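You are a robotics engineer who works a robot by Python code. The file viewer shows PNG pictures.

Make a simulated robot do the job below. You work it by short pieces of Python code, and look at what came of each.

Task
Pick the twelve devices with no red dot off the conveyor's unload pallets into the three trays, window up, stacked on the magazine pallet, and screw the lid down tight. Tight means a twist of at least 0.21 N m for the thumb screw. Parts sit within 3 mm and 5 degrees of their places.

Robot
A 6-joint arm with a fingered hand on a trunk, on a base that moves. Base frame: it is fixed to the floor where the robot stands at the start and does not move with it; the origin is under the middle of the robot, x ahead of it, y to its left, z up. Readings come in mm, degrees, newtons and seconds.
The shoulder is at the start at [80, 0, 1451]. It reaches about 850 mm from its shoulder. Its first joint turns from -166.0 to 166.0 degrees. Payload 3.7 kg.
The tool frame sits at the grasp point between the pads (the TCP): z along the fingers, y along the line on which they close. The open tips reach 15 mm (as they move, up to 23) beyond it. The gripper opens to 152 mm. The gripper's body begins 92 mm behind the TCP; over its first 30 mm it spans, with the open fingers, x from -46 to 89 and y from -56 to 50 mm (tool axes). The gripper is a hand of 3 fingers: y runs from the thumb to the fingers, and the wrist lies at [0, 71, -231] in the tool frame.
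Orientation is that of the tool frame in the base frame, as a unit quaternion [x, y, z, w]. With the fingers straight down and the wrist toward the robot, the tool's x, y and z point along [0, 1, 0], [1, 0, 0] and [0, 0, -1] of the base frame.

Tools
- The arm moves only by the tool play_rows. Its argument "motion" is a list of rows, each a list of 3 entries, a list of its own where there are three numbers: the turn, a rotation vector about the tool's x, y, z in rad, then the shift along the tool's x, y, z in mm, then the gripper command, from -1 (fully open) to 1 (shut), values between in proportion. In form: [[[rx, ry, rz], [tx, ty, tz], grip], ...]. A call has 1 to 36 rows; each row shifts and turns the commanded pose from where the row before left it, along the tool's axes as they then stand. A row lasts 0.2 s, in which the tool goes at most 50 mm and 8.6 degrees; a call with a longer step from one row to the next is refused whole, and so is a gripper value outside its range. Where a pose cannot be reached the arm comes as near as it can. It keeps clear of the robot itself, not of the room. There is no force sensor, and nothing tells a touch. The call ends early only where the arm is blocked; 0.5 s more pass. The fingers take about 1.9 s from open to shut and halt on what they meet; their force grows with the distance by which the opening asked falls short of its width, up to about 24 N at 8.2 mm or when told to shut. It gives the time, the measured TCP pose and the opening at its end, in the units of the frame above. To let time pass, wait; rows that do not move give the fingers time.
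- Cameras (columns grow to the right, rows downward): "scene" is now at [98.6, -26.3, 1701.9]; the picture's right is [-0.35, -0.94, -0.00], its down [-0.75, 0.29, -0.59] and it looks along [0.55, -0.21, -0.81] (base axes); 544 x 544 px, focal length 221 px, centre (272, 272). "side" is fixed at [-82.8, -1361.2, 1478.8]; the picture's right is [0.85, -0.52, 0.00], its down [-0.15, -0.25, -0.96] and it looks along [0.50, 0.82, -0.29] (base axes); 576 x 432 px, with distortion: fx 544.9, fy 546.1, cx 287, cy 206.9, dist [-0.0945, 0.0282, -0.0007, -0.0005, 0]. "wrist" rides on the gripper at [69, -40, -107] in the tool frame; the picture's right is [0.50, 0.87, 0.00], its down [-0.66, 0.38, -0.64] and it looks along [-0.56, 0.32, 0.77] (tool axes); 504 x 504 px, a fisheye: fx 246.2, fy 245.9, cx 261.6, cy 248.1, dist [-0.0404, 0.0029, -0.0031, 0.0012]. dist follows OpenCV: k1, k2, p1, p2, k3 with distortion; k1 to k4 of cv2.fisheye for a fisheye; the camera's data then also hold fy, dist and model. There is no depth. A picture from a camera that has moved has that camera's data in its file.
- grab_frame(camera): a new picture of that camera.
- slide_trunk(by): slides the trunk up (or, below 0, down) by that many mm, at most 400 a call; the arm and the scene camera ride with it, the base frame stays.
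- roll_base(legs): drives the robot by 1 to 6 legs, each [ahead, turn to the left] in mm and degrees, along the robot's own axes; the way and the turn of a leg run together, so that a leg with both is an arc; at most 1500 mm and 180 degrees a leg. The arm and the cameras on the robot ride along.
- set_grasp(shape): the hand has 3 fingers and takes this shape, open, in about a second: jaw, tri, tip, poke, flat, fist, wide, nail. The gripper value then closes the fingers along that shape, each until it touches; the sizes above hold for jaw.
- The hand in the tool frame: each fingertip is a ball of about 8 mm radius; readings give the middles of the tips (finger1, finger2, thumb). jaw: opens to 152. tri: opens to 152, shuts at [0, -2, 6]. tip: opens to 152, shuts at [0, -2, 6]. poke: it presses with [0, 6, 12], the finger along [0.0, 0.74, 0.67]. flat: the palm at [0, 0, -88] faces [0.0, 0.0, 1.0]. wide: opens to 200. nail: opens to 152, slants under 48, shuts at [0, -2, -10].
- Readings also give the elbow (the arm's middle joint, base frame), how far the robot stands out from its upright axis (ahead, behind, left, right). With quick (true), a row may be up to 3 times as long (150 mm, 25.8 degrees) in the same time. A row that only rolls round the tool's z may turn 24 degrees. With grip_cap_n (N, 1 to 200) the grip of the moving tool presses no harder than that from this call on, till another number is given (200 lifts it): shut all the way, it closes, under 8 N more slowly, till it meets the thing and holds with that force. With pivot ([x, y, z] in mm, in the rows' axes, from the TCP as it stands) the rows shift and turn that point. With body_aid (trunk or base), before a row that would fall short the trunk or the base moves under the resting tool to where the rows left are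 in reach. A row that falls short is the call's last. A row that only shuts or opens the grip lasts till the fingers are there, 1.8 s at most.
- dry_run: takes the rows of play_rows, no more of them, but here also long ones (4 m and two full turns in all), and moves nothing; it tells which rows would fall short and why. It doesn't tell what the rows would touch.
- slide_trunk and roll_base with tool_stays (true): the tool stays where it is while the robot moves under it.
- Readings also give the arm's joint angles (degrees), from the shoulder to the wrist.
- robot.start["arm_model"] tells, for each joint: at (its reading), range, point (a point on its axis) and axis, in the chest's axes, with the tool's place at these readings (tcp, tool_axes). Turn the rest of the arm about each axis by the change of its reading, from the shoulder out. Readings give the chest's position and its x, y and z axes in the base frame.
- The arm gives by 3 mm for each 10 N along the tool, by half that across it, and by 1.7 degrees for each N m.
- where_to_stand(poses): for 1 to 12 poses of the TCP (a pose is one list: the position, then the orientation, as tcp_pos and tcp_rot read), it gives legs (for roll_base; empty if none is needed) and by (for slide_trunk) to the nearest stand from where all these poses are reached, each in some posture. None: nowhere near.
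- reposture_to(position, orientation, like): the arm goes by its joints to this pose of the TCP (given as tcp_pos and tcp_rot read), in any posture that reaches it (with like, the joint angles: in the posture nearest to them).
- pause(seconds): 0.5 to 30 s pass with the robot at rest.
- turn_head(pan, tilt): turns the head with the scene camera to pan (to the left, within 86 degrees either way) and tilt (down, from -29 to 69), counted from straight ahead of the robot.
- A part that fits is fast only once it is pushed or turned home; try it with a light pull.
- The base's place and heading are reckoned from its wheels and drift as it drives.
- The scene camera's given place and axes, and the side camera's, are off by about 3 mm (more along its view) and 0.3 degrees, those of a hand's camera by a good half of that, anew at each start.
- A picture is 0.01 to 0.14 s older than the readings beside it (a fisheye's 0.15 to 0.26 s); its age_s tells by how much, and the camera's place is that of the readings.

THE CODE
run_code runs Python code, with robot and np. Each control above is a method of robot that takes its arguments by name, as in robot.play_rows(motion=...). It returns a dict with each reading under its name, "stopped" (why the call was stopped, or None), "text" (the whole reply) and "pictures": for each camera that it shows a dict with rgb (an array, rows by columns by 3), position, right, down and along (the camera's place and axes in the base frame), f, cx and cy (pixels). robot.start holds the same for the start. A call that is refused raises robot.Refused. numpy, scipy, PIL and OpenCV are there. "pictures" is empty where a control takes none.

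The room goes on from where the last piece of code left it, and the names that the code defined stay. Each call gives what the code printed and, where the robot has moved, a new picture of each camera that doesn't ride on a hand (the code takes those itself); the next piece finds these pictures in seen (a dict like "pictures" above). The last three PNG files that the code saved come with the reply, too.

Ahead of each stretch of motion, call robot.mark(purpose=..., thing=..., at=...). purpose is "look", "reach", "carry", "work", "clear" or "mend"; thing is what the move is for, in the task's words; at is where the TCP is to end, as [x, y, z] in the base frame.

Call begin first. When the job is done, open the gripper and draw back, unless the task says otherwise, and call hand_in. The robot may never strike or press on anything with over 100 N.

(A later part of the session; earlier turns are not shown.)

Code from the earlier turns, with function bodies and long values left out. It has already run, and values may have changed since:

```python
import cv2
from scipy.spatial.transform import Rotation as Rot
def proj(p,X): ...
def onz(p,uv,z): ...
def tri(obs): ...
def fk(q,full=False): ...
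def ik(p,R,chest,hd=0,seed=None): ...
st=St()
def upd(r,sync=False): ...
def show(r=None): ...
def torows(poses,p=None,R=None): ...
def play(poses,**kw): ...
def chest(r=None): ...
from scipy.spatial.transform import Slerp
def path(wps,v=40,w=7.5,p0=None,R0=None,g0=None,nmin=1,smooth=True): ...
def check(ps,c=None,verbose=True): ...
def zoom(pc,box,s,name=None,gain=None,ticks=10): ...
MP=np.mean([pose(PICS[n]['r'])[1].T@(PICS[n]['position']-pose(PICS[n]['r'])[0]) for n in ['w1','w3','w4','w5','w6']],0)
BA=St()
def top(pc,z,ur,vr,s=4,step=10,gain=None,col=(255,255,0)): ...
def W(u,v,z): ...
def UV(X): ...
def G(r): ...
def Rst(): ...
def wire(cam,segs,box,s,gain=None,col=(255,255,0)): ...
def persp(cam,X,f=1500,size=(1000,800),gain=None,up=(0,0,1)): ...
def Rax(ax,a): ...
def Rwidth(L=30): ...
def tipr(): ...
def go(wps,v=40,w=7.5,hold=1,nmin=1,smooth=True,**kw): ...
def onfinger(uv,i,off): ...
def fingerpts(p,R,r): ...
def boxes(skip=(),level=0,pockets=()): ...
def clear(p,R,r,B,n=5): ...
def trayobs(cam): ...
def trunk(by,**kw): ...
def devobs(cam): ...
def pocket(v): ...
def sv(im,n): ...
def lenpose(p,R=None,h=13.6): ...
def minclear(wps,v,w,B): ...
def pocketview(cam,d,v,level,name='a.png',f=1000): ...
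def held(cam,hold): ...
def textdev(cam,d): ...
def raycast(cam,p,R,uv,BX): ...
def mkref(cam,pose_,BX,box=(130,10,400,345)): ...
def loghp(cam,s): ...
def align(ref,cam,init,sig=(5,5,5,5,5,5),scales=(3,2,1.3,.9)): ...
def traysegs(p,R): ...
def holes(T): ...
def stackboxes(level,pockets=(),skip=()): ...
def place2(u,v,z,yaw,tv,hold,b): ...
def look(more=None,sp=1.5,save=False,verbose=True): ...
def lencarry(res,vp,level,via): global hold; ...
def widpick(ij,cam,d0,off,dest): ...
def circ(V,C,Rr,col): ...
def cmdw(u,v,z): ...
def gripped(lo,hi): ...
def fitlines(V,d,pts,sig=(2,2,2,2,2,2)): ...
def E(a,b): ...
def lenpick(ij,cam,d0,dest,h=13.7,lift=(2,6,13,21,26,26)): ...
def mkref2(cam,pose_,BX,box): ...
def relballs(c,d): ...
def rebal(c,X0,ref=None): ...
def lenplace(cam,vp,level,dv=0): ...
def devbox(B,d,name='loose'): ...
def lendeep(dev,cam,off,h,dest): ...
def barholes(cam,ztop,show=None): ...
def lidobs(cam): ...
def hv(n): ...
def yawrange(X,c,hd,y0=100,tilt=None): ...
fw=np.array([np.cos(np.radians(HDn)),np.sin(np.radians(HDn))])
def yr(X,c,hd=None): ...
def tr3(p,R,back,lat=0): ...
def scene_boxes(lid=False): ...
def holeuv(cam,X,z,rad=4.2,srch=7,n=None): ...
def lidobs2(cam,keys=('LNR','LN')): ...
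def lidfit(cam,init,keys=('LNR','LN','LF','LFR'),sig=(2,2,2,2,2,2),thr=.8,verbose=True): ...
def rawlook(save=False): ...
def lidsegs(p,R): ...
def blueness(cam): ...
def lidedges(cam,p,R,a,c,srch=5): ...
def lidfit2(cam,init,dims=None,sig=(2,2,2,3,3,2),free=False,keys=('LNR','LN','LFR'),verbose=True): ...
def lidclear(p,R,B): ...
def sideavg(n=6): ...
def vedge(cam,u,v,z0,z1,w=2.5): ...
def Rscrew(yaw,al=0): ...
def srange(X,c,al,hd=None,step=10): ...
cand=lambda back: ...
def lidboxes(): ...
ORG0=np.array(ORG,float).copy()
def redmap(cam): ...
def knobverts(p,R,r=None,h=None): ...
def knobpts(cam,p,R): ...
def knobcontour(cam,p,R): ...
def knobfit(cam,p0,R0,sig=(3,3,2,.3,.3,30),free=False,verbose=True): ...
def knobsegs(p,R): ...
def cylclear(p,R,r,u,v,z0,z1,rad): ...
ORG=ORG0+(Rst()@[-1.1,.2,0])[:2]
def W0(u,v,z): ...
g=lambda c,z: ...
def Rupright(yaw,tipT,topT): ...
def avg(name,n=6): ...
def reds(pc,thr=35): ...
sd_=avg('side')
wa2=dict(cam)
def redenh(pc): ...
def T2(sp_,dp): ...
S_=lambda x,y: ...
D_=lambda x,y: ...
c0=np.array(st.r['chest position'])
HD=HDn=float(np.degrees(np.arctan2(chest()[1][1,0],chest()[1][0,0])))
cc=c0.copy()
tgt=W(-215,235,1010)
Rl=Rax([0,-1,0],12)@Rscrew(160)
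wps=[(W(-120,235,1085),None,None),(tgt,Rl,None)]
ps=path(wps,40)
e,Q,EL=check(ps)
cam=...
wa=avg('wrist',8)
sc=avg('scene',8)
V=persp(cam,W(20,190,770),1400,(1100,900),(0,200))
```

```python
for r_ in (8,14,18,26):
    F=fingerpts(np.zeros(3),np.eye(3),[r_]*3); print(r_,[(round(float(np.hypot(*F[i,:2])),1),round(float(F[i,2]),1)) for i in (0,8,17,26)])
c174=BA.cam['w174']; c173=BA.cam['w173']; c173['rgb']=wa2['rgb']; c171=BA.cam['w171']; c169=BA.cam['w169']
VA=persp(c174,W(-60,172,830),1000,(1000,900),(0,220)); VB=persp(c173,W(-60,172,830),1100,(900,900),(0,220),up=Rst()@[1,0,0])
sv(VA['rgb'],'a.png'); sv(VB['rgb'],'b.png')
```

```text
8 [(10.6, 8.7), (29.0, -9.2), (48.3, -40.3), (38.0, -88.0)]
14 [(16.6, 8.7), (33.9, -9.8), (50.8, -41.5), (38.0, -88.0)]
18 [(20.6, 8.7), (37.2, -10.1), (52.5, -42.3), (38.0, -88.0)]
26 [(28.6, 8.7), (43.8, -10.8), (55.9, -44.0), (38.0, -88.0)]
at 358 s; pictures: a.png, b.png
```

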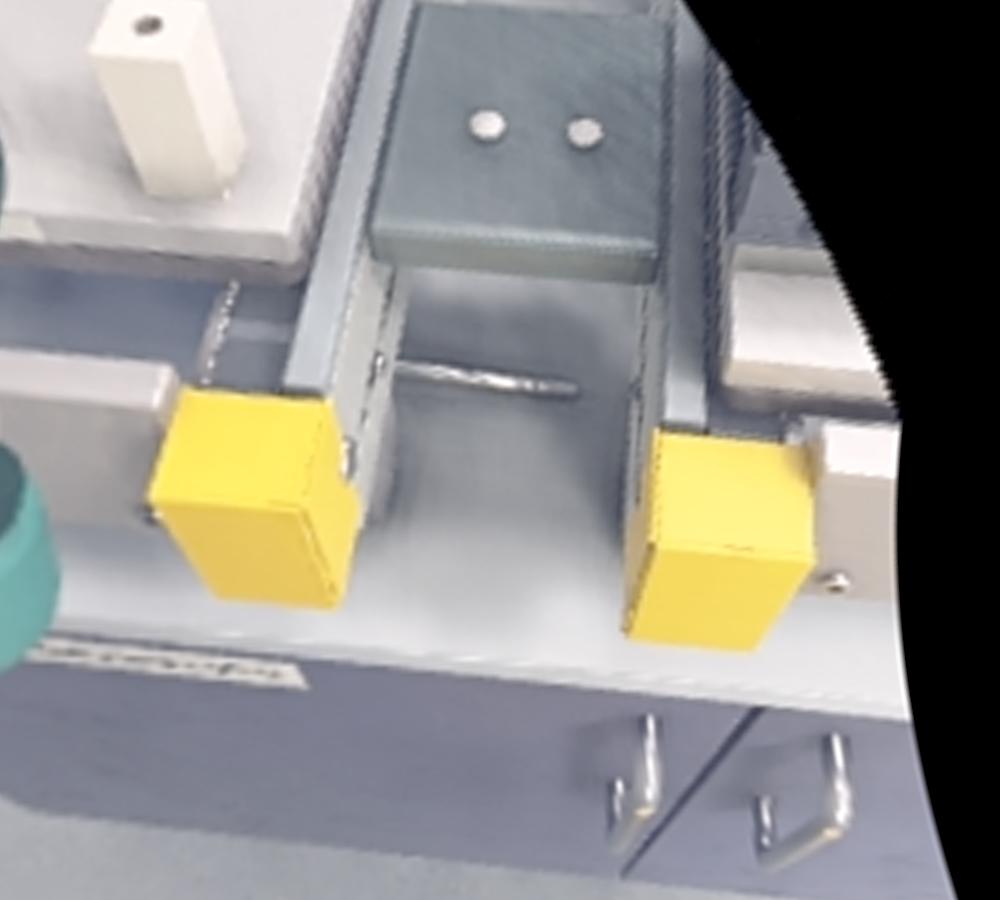

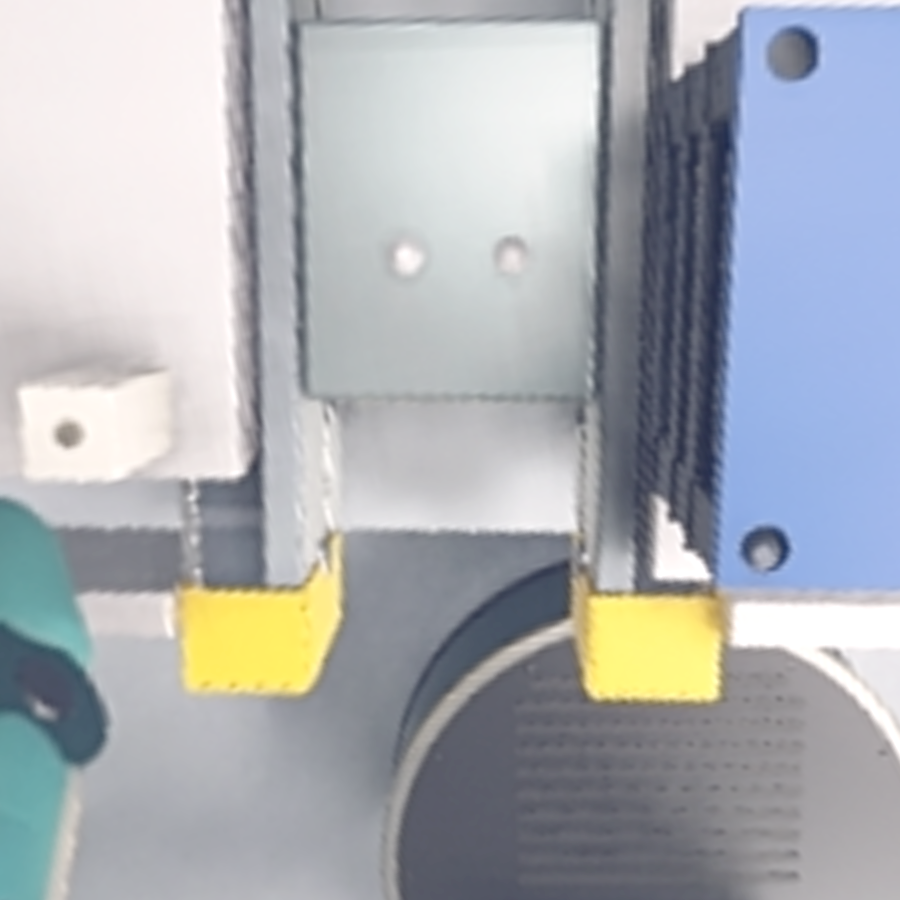

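```python
for nm,a,b_ in (('Lcap top near-right',(301,505),(309,692)),('Lcap top far-right',(329,400),(316,586)),('Lcap top near-left',(150,497),(187,690)),('Lcap bot near-right',(337,608),(343,612)),('Rcap top near-left',(650,543),(588,699)),('Rcap top far-left',(655,432),(586,594)),('Rcap top near-right',(812,553),(721,701)),('Rcap bot near-left',(626,636),(573,620)),('plate near-left',(371,227),(304,398)),('plate near-right',(657,248),(590,401)),('B2',(488,126),(406,257)),('holder',(148,26),(69,433))):
    X,e=tri([(VA,a),(VB,b_)]); print(nm,UV(X).round(1),np.round(e,1).tolist())
for z in (745,750,755,760): print(z,'edge A',UV(onz(VA,[(300,655),(700,690)],z))[:,0],'edge B',UV(onz(VB,[(400,531),(550,533)],z))[:,0],'tip',UV(onz(VA,[(578,388)],z+2.7))[0],'leg',UV(onz(VA,[(384,522)],z))[0])
print('scene tip ray',[UV(onz(sc,proj(sc,W(21,153,753)),z))[0] for z in (745,760)])
```

```text
Lcap top near-right [-121.4  212.6  902.6] [[3.3, 0.3], [-2.6, 0.4]]
Lcap top far-right [-89.4 211.4 899.2] [[7.1, 0.7], [-6.0, 0.9]]
Lcap top near-left [-122.1  250.1  900.8] [[2.3, 0.2], [-1.7, 0.5]]
Lcap bot near-right [-120.3  213.   831.7] [[6.8, 0.4], [-5.5, 0.8]]
Rcap top near-left [-122.5  129.1  901.7] [[5.2, 0.4], [-4.0, -0.3]]
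Rcap top far-left [-90.5 129.3 899.3] [[1.2, 0.1], [-1.0, -0.1]]
Rcap top near-right [-121.7   90.8  902.8] [[9.7, 0.5], [-7.3, -1.3]]
Rcap bot near-left [-121.2  128.1  833.9] [[1.8, 0.2], [-1.5, -0.1]]
plate near-left [-32.1 211.5 901.5] [[0.3, 0.0], [-0.3, 0.0]]
plate near-right [-32.4 130.1 902.3] [[2.6, 0.1], [-2.5, -0.1]]
B2 [  8.  182.  904.9] [[1.8, 0.2], [-2.0, 0.1]]
holder [-32.3 256.5 963.9] [[1.3, 0.4], [-1.3, 0.3]]
745 edge A [-109.07 -107.27] edge B [-111.89 -112.15] tip [ 21.95 145.79 747.7 ] leg [-50.07 220.9  745.  ]
750 edge A [-110.62 -108.84] edge B [-110.59 -110.85] tip [ 18.62 145.92 752.7 ] leg [-52.41 220.01 750.  ]
755 edge A [-112.16 -110.41] edge B [-109.29 -109.55] tip [ 15.28 146.05 757.7 ] leg [-54.75 219.13 755.  ]
760 edge A [-113.71 -111.97] edge B [-107.99 -108.25] tip [ 11.94 146.18 762.7 ] leg [-57.09 218.24 760.  ]
scene tip ray [array([ 25.08, 154.46, 745.  ]), array([ 17.43, 151.72, 760.  ])]
at 358 s; pictures: none, as the robot has not moved
```

```python
ZB=751.
ENV={'bench':([-110,-400,725],[600,640,ZB]),'cabinet':([-92,-400,0],[600,600,726]),
'capL':([-122.5,212.5,831],[-89,251,903]),'capR':([-122.5,90,831],[-89,129.3,903]),'capLL':([-122.5,430,831],[-89,470,903]),'capRR':([-122.5,-130,831],[-89,-90,903]),
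'stopL':([-106,250,835],[-88,432,912]),'stopR':([-106,-92,835],[-88,91,912]),
'railL':([-90,212,812],[600,255,912]),'railR':([-90,86,812],[600,129.5,912]),'plate':([-33,129,880],[64,212,907]),
'legL':([-53,219,750],[-7,264,815]),'legR':([-53,77,750],[-7,122,815]),'palL':([-48,222,900],[245,462,921.5]),'palR':([-80,-120,900],[80,120,919]),
'stack':([-53,-118,919],[52,118,1011.5]),'handle':([-6.2,-35.5,1011],[5,35.5,1030.2]),'h1':([-43,245,920],[-20,268,966]),'h2':([-43,316,920],[-20,339,966]),'pulls':([-135,-40,520],[-92,110,700])}
a_=np.radians(np.arange(0,360,15))
BODY=np.vstack([np.c_[rr*np.cos(a_),rr*np.sin(a_)+y0,np.full(24,z)] for rr,y0,z in((44,0,-92),(47,2,-105),(47,3,-122),(46,6,-141),(42,15,-165))]+[np.array([[x,y,z] for x in(52,70,89) for y in(-56,-40,-22) for z in(-92,-107,-124)])])
def hclear(p,R,r,B=None,n=3,extra=None):
    B=ENV if B is None else B; F=fingerpts(p,R,np.broadcast_to(r,3))[:-2]; F=np.vstack([F,np.c_[BODY@R.T+p,np.zeros(len(BODY)),np.r_[np.full(120,4),np.full(27,3)],np.zeros(len(BODY))],np.r_[p+R@[0,71,-231],55,5,0]])
    if extra is not None: F=np.vstack([F,np.c_[extra[:,:3]@R.T+p,extra[:,3],np.full(len(extra),6),np.zeros(len(extra))]])
    X=UV(F[:,:3]); out=[]
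    for k,(lo,hi) in B.items():
        d=np.linalg.norm(np.maximum(0,np.maximum(np.array(lo)-X,X-np.array(hi))),axis=1)-F[:,3]; i=d.argmin(); out.append((round(float(d[i]),1),k,int(F[i,4]),round(float(F[i,5]),1)))
    return sorted(out)[:n]
for th in (20,23,26):
    R=Rwidth(90-th); pr=W(40,171,ZB+4)-R@[0,0,99.7]; print(th,UV(pr).round(),hclear(pr,R,14.5,n=5),'camera',UV(pr+R@MP).round())
def iks(p,R,c,seeds=None):
    best=[]
    for s in seeds or ([-30,10,0,100,-60,-50,-60],[-30,0,0,100,60,-40,-150],[-30,-20,0,110,-100,-50,0],[-30,10,0,80,30,40,-150],[-30,-10,0,100,100,45,-170]):
        q,e=ik(p,R,c,HDn,np.radians(s))
        if e<.1:
            d=np.degrees(q).round().astype(int).tolist()
            if d not in [b_[0] for b_ in best]: best.append((d,UV(Rot.from_euler('z',HDn,degrees=True).as_matrix()@fk(q,True)[1][2]+c).round().tolist()))
    return best
R=Rwidth(67)
for back in (0,70,140):
  for hz in (1100,1250,1400):
    c=np.r_[cc[:2]-back*fw,hz]; print(back,hz,iks(W(-52,171,794),R,c),'|',iks(W(-230,171,800),R,c))
```

```text
20 [-54. 171. 789.] [(10.7, 'capL', 4, 0.0), (10.7, 'capR', 4, 0.0), (13.1, 'legL', 0, 1.0), (14.1, 'bench', 2, 2.0), (18.6, 'legR', 2, 0.6)] camera [-182.  172.  751.]
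23 [-52. 171. 794.] [(6.3, 'capL', 4, 0.0), (6.5, 'capR', 4, 0.0), (12.3, 'legL', 0, 1.0), (13.3, 'railR', 2, 1.8), (13.4, 'railL', 0, 1.9)] camera [-182.  172.  763.]
26 [-50. 171. 799.] [(3.4, 'capL', 4, 0.0), (3.6, 'capR', 4, 0.0), (6.1, 'railL', 0, 1.9), (6.2, 'railR', 2, 1.8), (11.4, 'legL', 0, 1.0)] camera [-181.  172.  775.]
0 1100 [([-42, 13, 0, 116, -59, -111, -28], [-413.0, 79.0, 776.0])] | []
0 1250 [([-42, 6, 0, 92, -53, -93, -1], [-442.0, 51.0, 915.0])] | []
0 1400 [([-42, 17, 0, 42, -59, -70, 32], [-399.0, 91.0, 1083.0])] | [([-72, -4, 0, 71, -46, -96, 42], [-491.0, 14.0, 1057.0])]
70 1100 [([-35, 21, 0, 104, -55, -103, -27], [-439.0, 93.0, 795.0])] | []
70 1250 [([-35, 16, 0, 78, -53, -85, -2], [-462.0, 75.0, 932.0])] | [([-58, -5, 0, 106, -55, -107, 6], [-561.0, 5.0, 907.0])]
70 1400 [] | [([-58, 2, 0, 65, -52, -86, 34], [-542.0, 38.0, 1060.0])]
140 1100 [([-30, 30, 0, 88, -51, -96, -24], [-461.0, 103.0, 824.0])] | []
140 1250 [([-30, 28, 0, 59, -53, -76, 1], [-472.0, 97.0, 965.0])] | [([-47, 2, 0, 98, -54, -98, 0], [-602.0, 34.0, 910.0])]
140 1400 [] | [([-47, 10, 0, 54, -56, -77, 30], [-573.0, 68.0, 1070.0])]
at 358 s; pictures: none, as the robot has not moved
```

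```python
Rs=Rscrew(160); b=(np.array([1.5,-.3,-3.5]),np.eye(3)); hov=W(-30,328,1068)-b[0]
wps=[(W(-140,280,1072),None,None),(hov+Rst()@[-25,-10,10],Rs,None),(hov,Rs,G(26))]; wps[0]=(wps[0][0],Slerp([0,1],Rot.from_matrix([st.R,Rs]))(.6).as_matrix(),None); v=[40,40,15]
ps=path(wps,v); e,Q,EL=check(ps); print([min(hclear(p_,R_,26,n=1)[0][0],cylclear(p_,R_,[26]*3,-30,328,1020,1038,14)[0]) for p_,R_,g_ in ps])
robot.mark(purpose='reach',thing='thumb screw',at=W(-30,328,1020).tolist())
go(wps,v); tipr(); cam=rawlook(True); K=knobfit(cam,W(-30,328,1036.5),Rst(),sig=(3,3,.7,.1,.1,30)); print('knob-tcp',Rst().T@(K[0]-cam['tool'][0]))
sv(np.hstack([wire(cam,knobsegs(*K),(205,125,315,255),5),cv2.resize(top(cam,965.5,(-55,-5),(310,350),13,step=2,gain=(60,230)),(520,650))]),'b.png')
```

```text
rows 9 maxerr 0.0 qmin [ -54.    7.    0.   60.  -48. -100. -127.] qmax [ -40.   46.    0.  112.  -35.  -85. -118.] lowest elbow [   7. -303. 1141.]
[118.1, 126.8, 100.3, 70.4, 37.8, 25.4, 23.2, 20.1, 17.9]
rows 10 maxerr 0.0 qmin [ -54.    7.    0.   60.  -48. -100. -127.] qmax [ -40.   46.    0.  112.  -35.  -85. -118.] lowest elbow [   7. -303. 1141.]
t 360.7 tcp [ 453.1  -76.8 1067.2] yaw 154.8 z [-0.01  0.   -1.  ] err [ 1.53 -1.39 -4.3 ] [ 0.01  0.41 -0.03] gap 35.4 stop None
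  q [-39.6, 45.9, 0.0, 59.3, -34.3, -84.8, -121.9] chest [-119.1, -355.0, 1476.3] tips [[23.1, 13.2, 6.1], [-23.2, 12.6, 5.6], [-0.5, -26.9, 6.0]]
   t 360.7 gap 35.4 r [26.61 26.4  26.9 ] z [6.1 5.6 6. ]
w175
knob [ -30.09  327.74 1034.26] angle 44.6 tilt [-0.  0.] size 13.6 16.5 182 rms 0.63
knob-tcp [ -0.22   0.83 -32.94]
at 361 s; pictures: scene, side, w175.png, b.png
```

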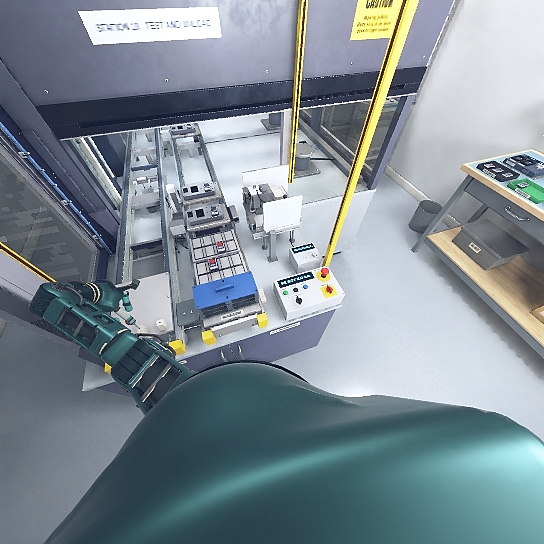

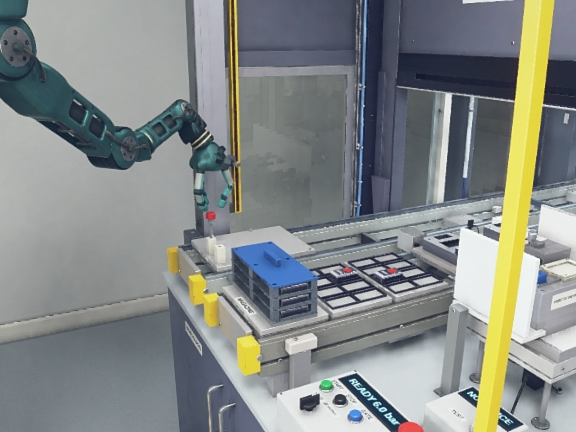

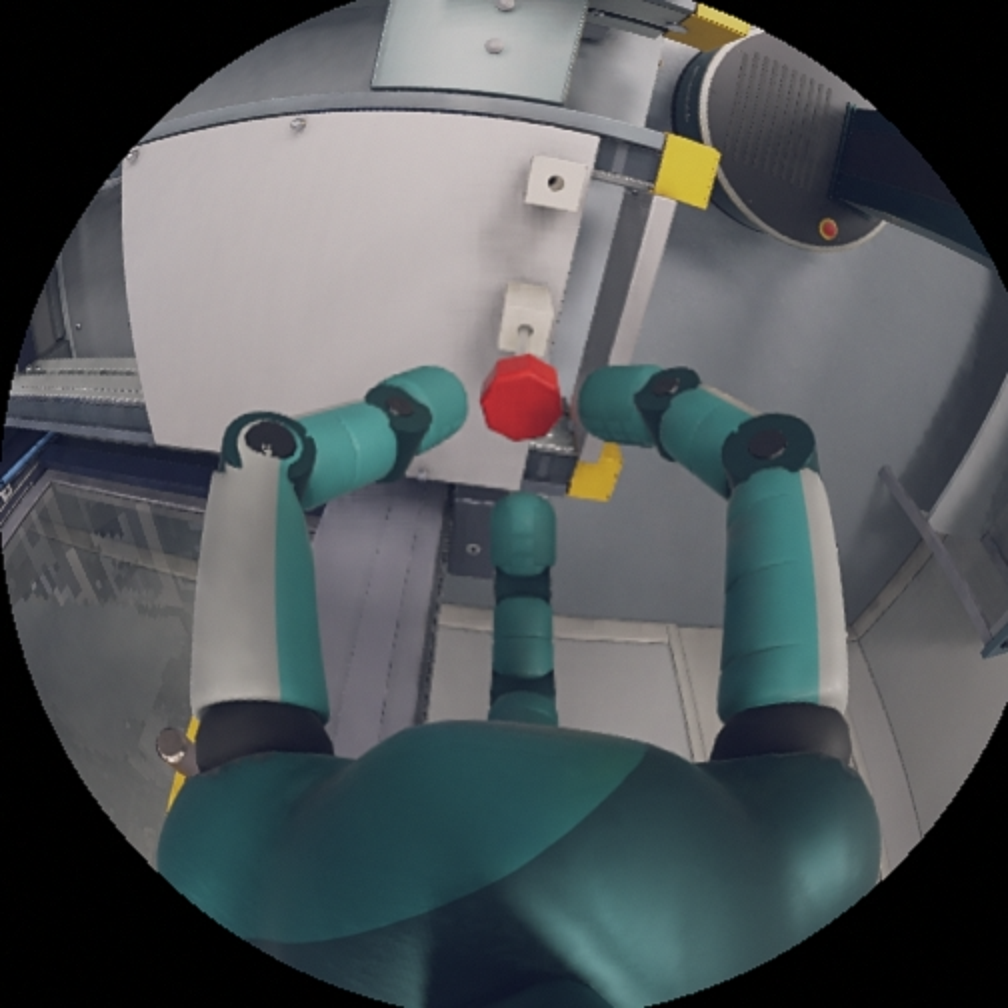

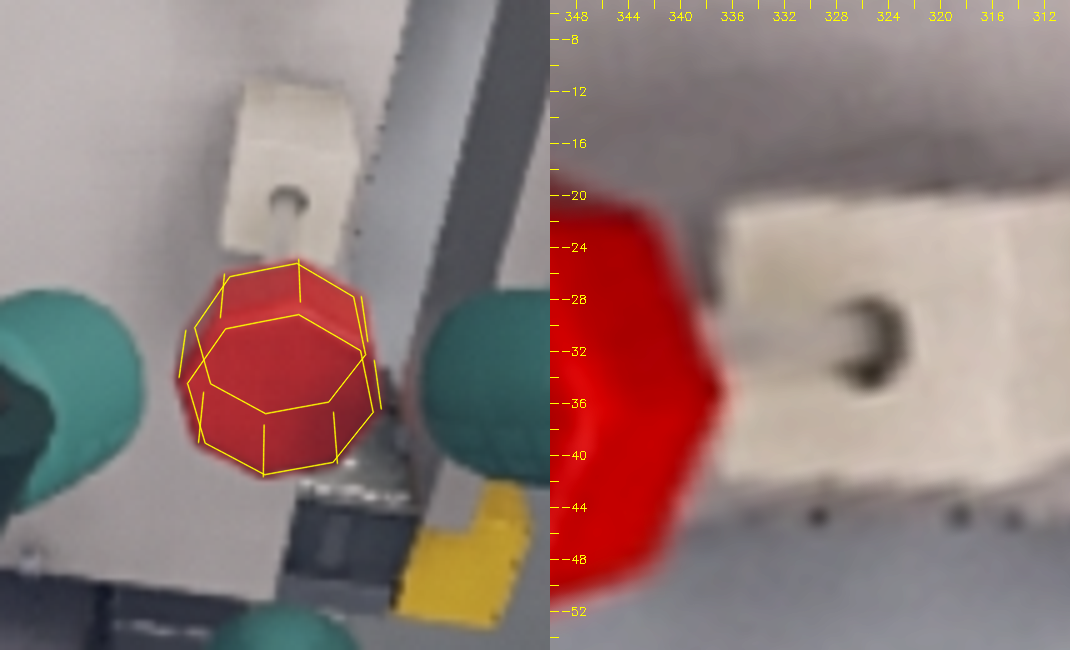

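```python
pt=st.p+Rst()@[-.3,.2,-47.3]; play([(pt+[0,0,47.3*s],st.R,st.g) for s in (.88,.68,.45,.25,.1,.02,0,0)]); show(); tipr()
cam=rawlook(True); K=knobfit(cam,W(-30,327,1036),Rst(),sig=(3,3,2,.1,.1,30)); print('knob-tcp',Rst().T@(K[0]-cam['tool'][0]))
sv(wire(cam,knobsegs(*K),(185,130,335,310),5),'b.png'); sa=avg('side'); zoom(sa,(185,185,245,260),11,'a.png');
```

```text
t 362.3 tcp [ 451.8  -76.6 1020.4] yaw 154.9 z [-0.01  0.   -1.  ] err [ 0.51 -1.42 -3.8 ] [0.01 0.41 0.07] gap 35.4 stop None
  q [-39.7, 45.3, 0.0, 50.3, -35.2, -76.9, -116.3] chest [-119.0, -354.8, 1476.3] tips [[23.1, 13.2, 6.1], [-23.2, 12.6, 5.6], [-0.5, -26.9, 6.0]]
   t 362.3 gap 35.4 r [26.61 26.4  26.9 ] z [6.1 5.6 6. ]
w176
knob [ -30.22  327.9  1035.28] angle 44.6 tilt [0.  0.1] size 13.6 16.5 207 rms 1.34
knob-tcp [ 0.97  0.9  14.88]
at 362 s; pictures: scene, side, w176.png, b.png, a.png
```

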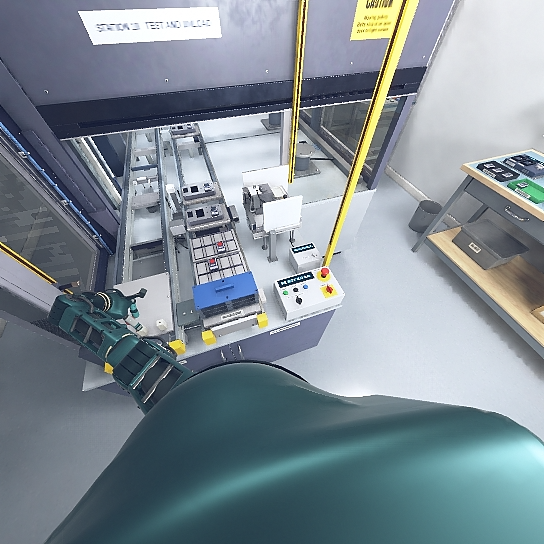

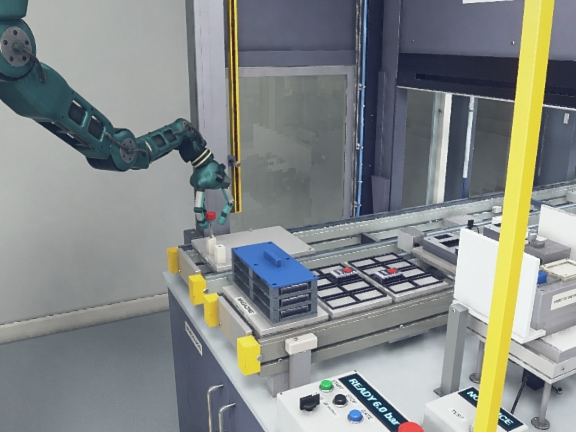

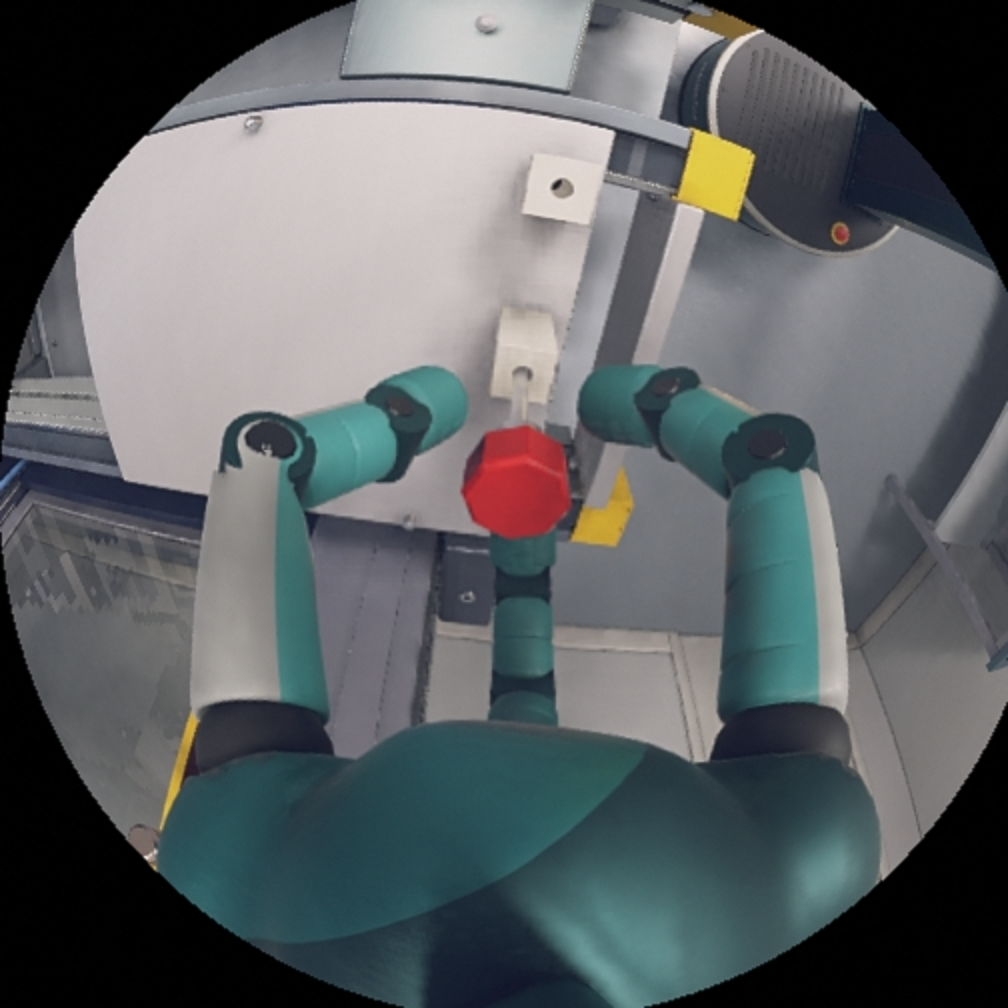

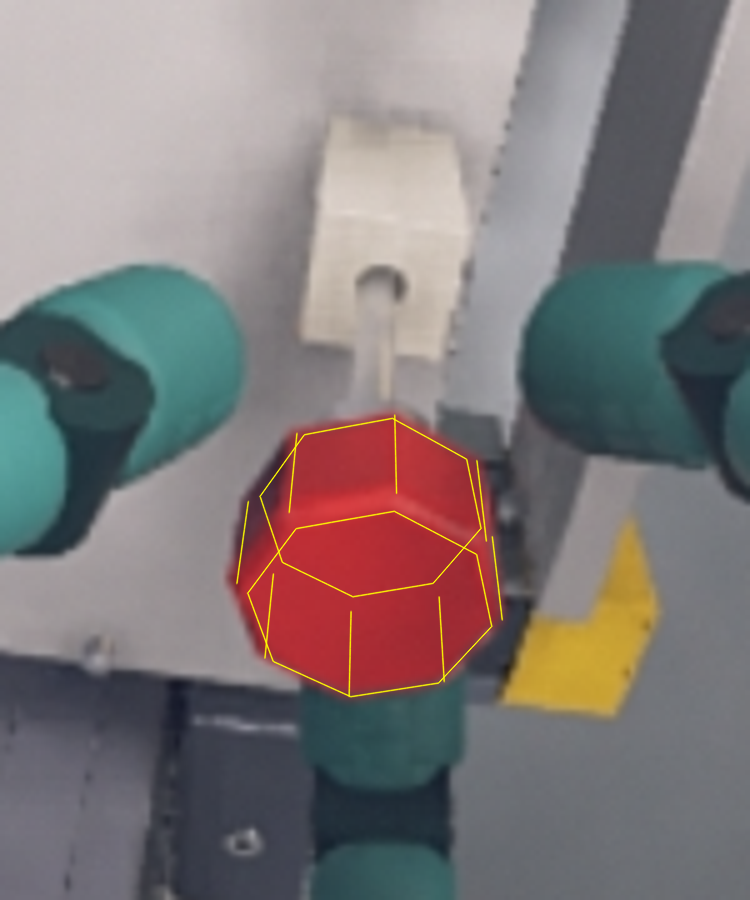

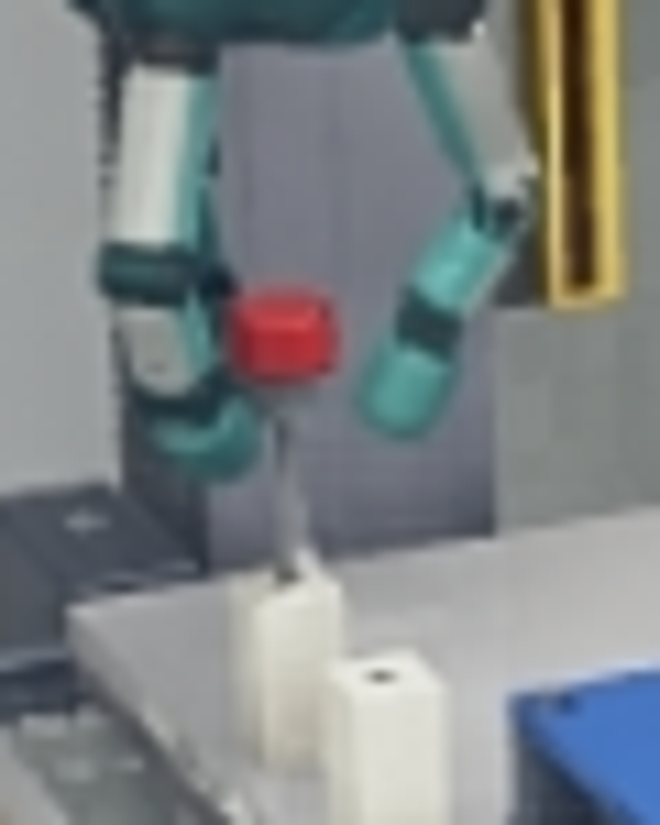

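```python
p=st.p+Rst()@[.8,.4,0]; play([(p,st.R,G(22))]*2+[(p,st.R,G(8.5))]*3,grip_cap_n=200); show(); tipr()
c1=rawlook(); K1=knobfit(c1,K[0],Rst(),sig=(3,3,2,.1,.1,30)); print('knob-tcp',Rst().T@(K1[0]-c1['tool'][0]))
robot.mark(purpose='mend',thing='thumb screw',at=W(-52,171,792).tolist())
play([(p+Rst()@[.015*d,.015*d,d],st.R,st.g) for d in (2,7,14,21,25,25)]); show(); tipr()
c2=rawlook(True); K2=knobfit(c2,K1[0]+[0,0,25],Rst(),sig=(3,3,2,.1,.1,30)); print('knob-tcp',Rst().T@(K2[0]-c2['tool'][0]))
sv(np.hstack([zoom(c,(185,130,335,310),4) for c in(c1,c2)]),'b.png'); sa=avg('side'); zoom(sa,(185,185,245,260),11,'a.png');
```

```text
t 364.1 tcp [ 452.1  -76.6 1019.9] yaw 154.8 z [-0.01  0.   -1.  ] err [-0.03 -1.74 -4.3 ] [ 0.04  0.57 -0.03] gap 23.3 stop None
  q [-39.6, 45.5, 0.0, 49.9, -35.0, -76.7, -116.2] chest [-119.3, -354.7, 1476.3] tips [[11.7, 7.1, 3.5], [-11.6, 6.4, 2.8], [-0.3, -13.9, 3.3]]
   t 364.1 gap 23.3 r [13.69 13.25 13.9 ] z [3.5 2.8 3.3]
w177
knob [ -32.59  322.74 1045.9 ] angle 13.0 tilt [ 0.  -0.1] size 13.6 16.5 344 rms 8.76
knob-tcp [-1.7  -4.28 26.  ]
t 365.6 tcp [ 453.3  -75.9 1045. ] yaw 154.8 z [-0.01  0.   -1.  ] err [ 0.77 -1.38 -4.2 ] [ 0.04  0.57 -0.03] gap 23.3 stop None
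  q [-39.7, 45.7, 0.0, 55.0, -34.5, -81.1, -119.3] chest [-119.2, -354.7, 1476.3] tips [[11.7, 7.1, 3.5], [-11.6, 6.4, 2.8], [-0.3, -13.9, 3.3]]
   t 365.6 gap 23.3 r [13.69 13.25 13.9 ] z [3.5 2.8 3.3]
w178
knob [ -30.66  325.82 1067.69] angle 10.9 tilt [-0. -0.] size 13.6 16.5 291 rms 7.32
knob-tcp [-0.9  -2.01 22.69]
at 366 s; pictures: scene, side, w178.png, b.png, a.png
```

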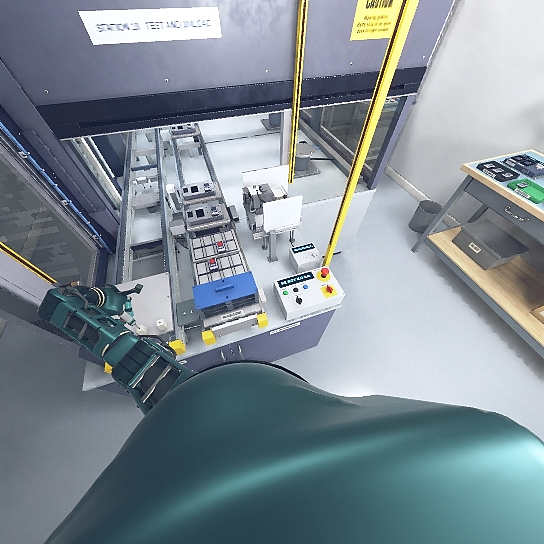

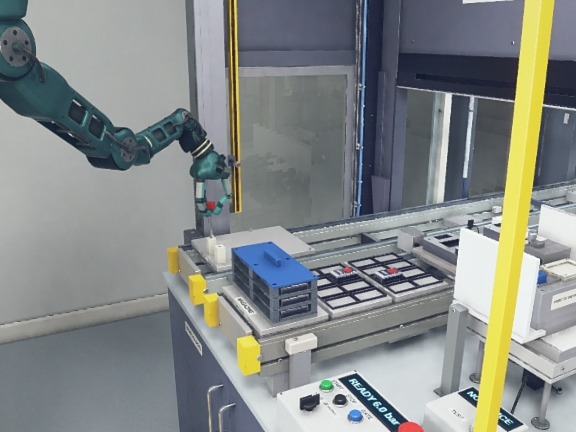

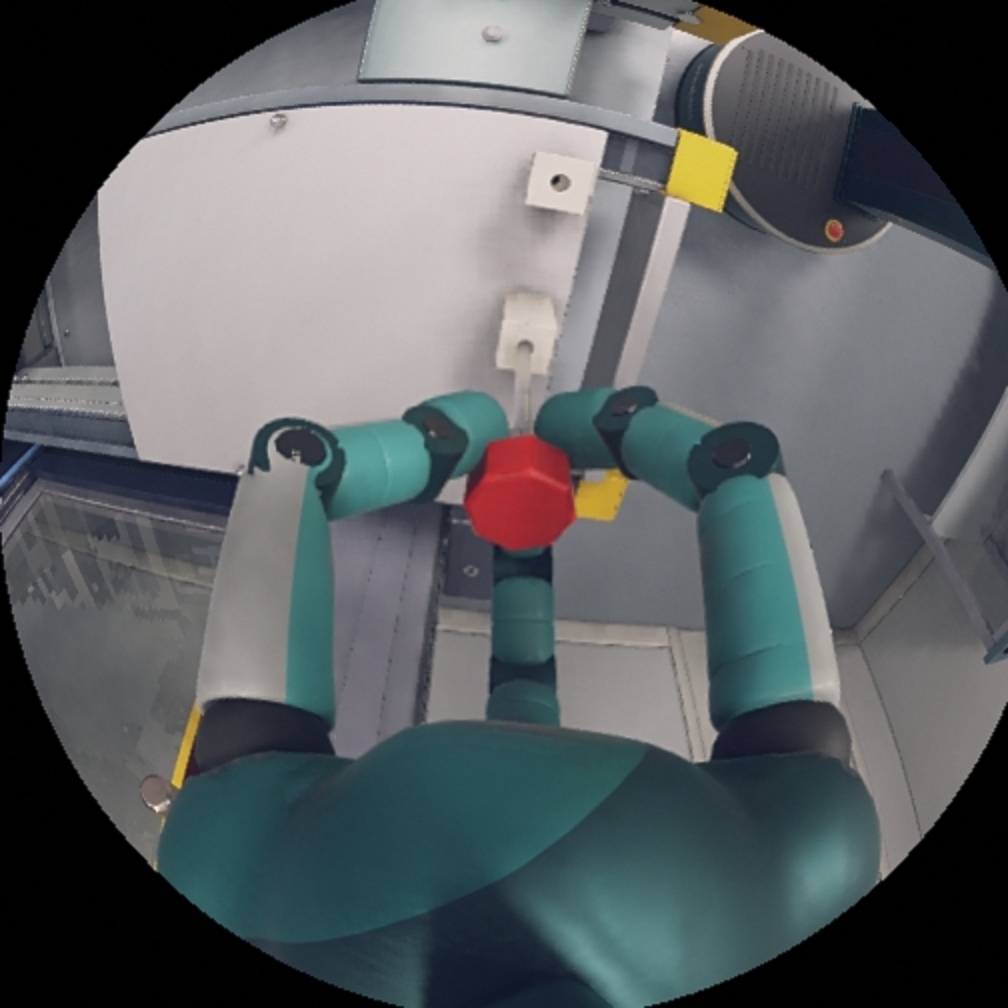

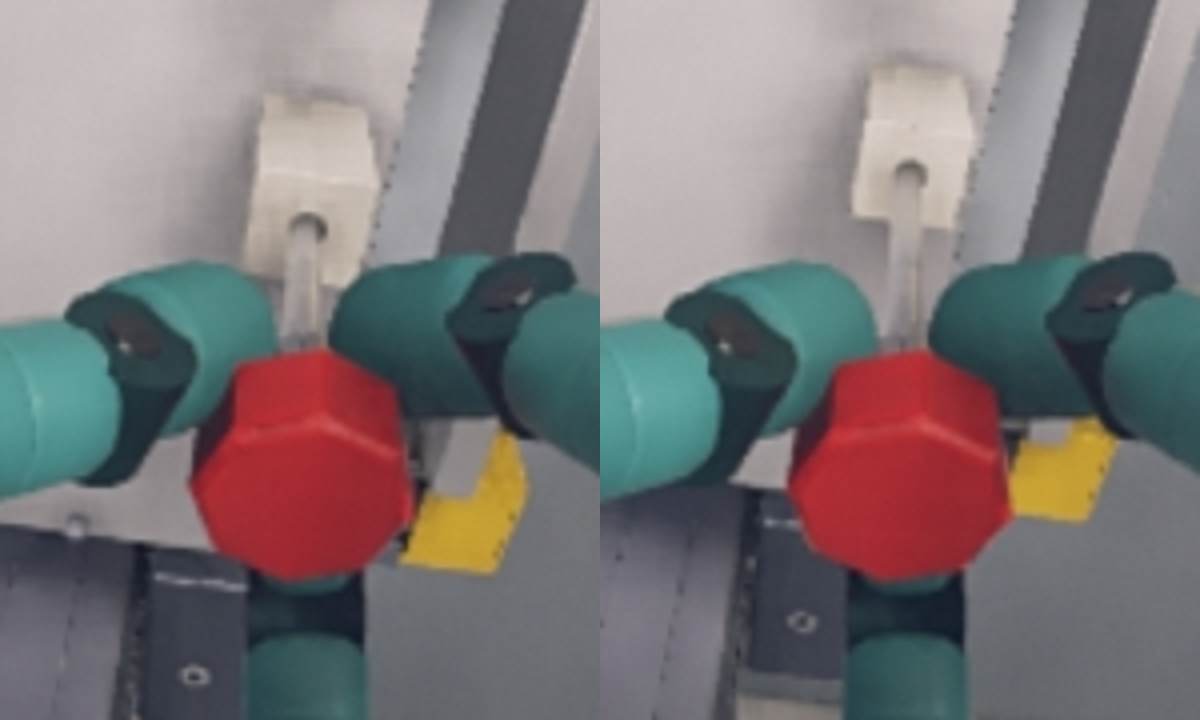

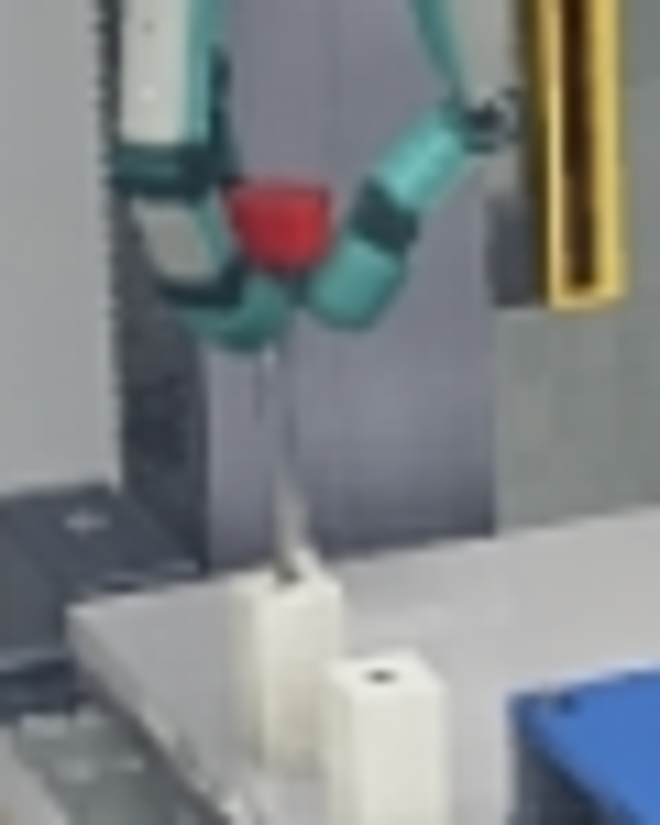

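```python
c3=rawlook(); upd(robot.pause(seconds=1.5)); tipr(); c4=rawlook()
sv(np.hstack([zoom(c,(215,190,305,290),5) for c in(c2,c3,c4)]),'b.png')
```

```text
w179
   t 367.1 gap 23.3 r [13.69 13.25 13.9 ] z [3.5 2.8 3.3]
w180
at 367 s; pictures: scene, side, b.png
```

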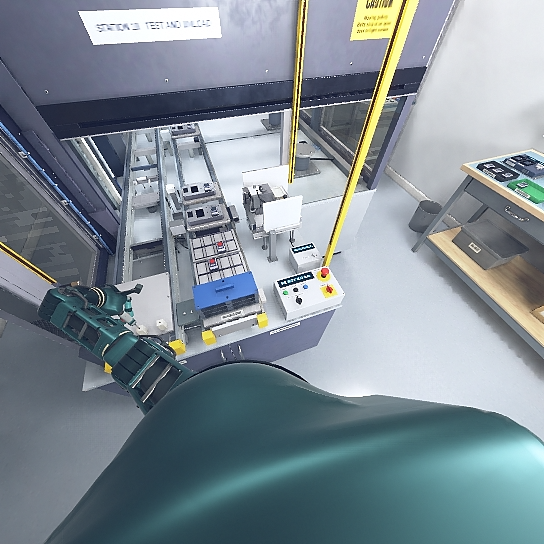

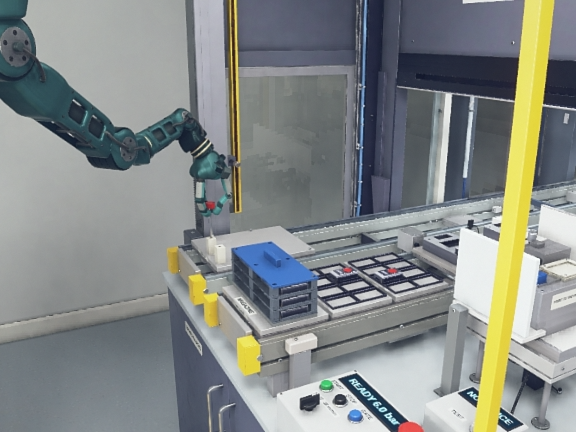

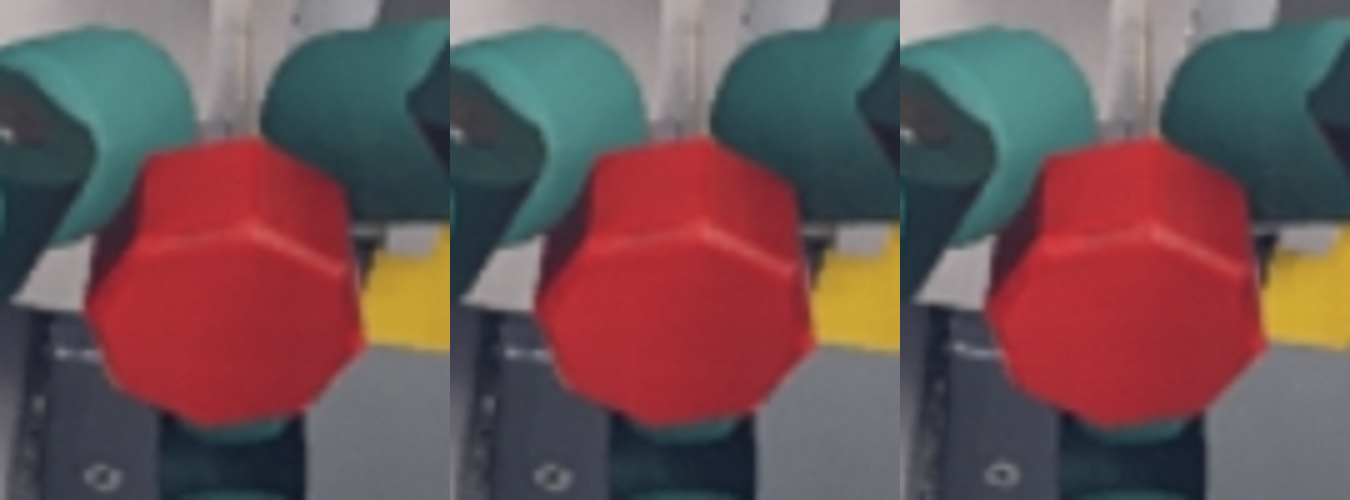

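```python
SCR=np.array([[0,0,z,2.8] for z in np.linspace(10,95,18)])
Rk=Rwidth(68); p=st.p.copy(); Rm=Slerp([0,1],Rot.from_matrix([st.R,Rk]))
wps=[(p+Rst()@[.5,.5,34],None,None),(W(-75,312,1092),Rm(.1).as_matrix(),None),(W(-165,245,1040),Rm(.55).as_matrix(),None),(W(-200,178,935),Rm(.92).as_matrix(),None),(W(-200,172,905),Rk,None)]; v=[12,18,20,18,12]
ps=path(wps,v,5); e,Q,EL=check(ps); print(Q[::3].round()); print([hclear(p_,R_,14,n=1,extra=SCR)[0][:3] for p_,R_,g_ in ps]); print(robot.dry_run(motion=torows(ps[:36]))['text'][:300])
c_=cc-[0,0,95]
for X in ((-200,172,810),(-120,171,800),(-48,171,792)): print(X,iks(W(*X),Rk,c_))
```

```text
rows 29 maxerr 0.0 qmin [ -66.   -9.    0.   57.  -55. -102. -123.] qmax [-40.  46.   0. 114. -34. -82.  34.] lowest elbow [ -40. -361. 1133.]
[[ -40.   46.    0.   57.  -35.  -82. -120.]
 [ -40.   46.    0.   63.  -35.  -87. -122.]
 [ -43.   33.    0.   89.  -39.  -98. -116.]
 [ -45.   22.    0.  103.  -44. -101. -102.]
 [ -49.   13.    0.  111.  -48. -102.  -85.]
 [ -53.    4.    0.  114.  -52. -102.  -65.]
 [ -57.   -3.    0.  112.  -55. -102.  -41.]
 [ -61.   -8.    0.  105.  -55. -101.  -15.]
 [ -65.   -8.    0.   93.  -52. -100.   12.]
 [ -66.   -5.    0.   79.  -50.  -97.   32.]]
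[(-2.8, 'h2', 6), (3.4, 'h2', 6), (14.7, 'h2', 6), (21.0, 'h2', 6), (25.6, 'h2', 6), (33.4, 'h2', 6), (39.5, 'h2', 6), (44.1, 'h2', 6), (48.0, 'h2', 6), (51.5, 'h2', 6), (54.8, 'h2', 6), (57.9, 'h2', 6), (61.0, 'h2', 6), (63.3, 'h1', 6), (61.2, 'stopL', 6), (57.1, 'stopL', 6), (53.1, 'stopL', 6), (48.2, 'stopL', 6), (41.5, 'stopL', 6), (34.4, 'stopL', 6), (30.8, 'stopL', 6), (22.5, 'capL', 6), (12.7, 'capL', 6), (11.8, 'capL', 6), (19.7, 'capL', 6), (26.6, 'capL', 6), (32.1, 'capL', 6), (36.0, 'capL', 6), (37.7, 'capL', 6)]
every row is in reach
fingertips at the last pose, as now bent (base frame): [[271.0, -206.0, 895.0], [277.0, -218.0, 913.0], [268.0, -229.0, 895.0]]
(-200, 172, 810) [([-66, -4, 0, 77, -50, -96, 34], [-491.0, 11.0, 1038.0])]
(-120, 171, 800) [([-51, 4, 0, 66, -54, -83, 28], [-461.0, 46.0, 1043.0])]
(-48, 171, 792) [([-42, 15, 0, 49, -58, -72, 29], [-408.0, 83.0, 1060.0])]
at 367 s; pictures: scene, side
```

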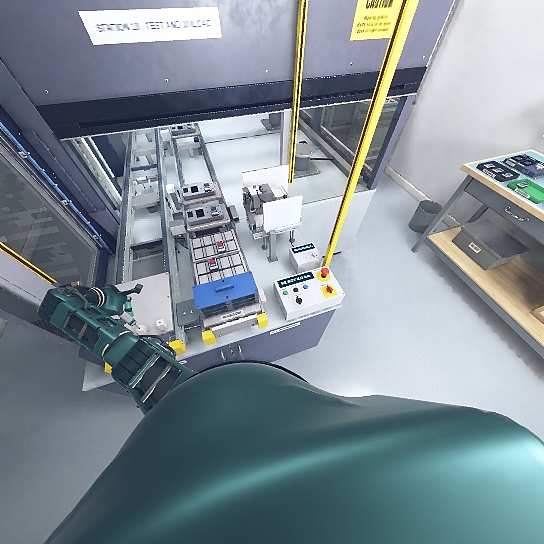

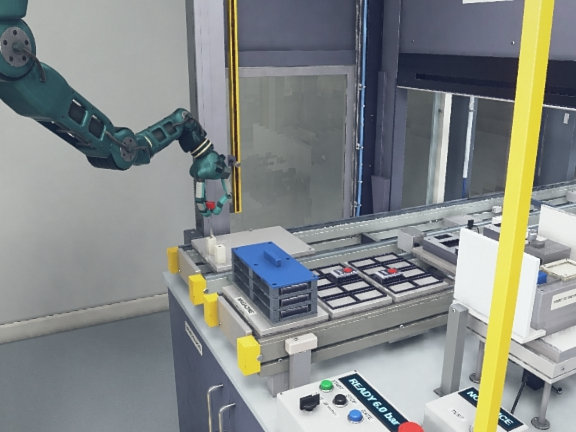

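```python
wps=[(p+Rst()@[.5,.5,34],None,None),(W(-75,308,1092),Rm(.1).as_matrix(),None),(W(-172,228,1045),Rm(.55).as_matrix(),None)]; v=[12,18,20]
go(wps,v,5); tipr(); c5=rawlook(); sv(np.hstack([zoom(c,(205,135,315,290),5) for c in(c4,c5)]),'b.png')
```

```text
rows 19 maxerr 0.0 qmin [ -53.   -1.    0.   57.  -53. -103. -123.] qmax [-40.  46.   0. 118. -34. -82. -60.] lowest elbow [ -19. -336. 1135.]
t 371.4 tcp [ 302.3 -164.7 1043. ] yaw 106.2 z [ 0.61  0.22 -0.76] err [-0.39 -2.1  -2.  ] [-0.45  0.43  0.1 ] gap 22.9 stop None
  q [-53.1, -0.7, 0.0, 117.6, -53.2, -102.1, -59.7] chest [-119.0, -354.8, 1476.3] tips [[11.7, 7.1, 3.5], [-11.6, 6.4, 2.8], [-0.3, -13.9, 3.3]]
   t 371.4 gap 22.9 r [13.69 13.25 13.9 ] z [3.5 2.8 3.3]
w181
at 371 s; pictures: scene, side, b.png
```

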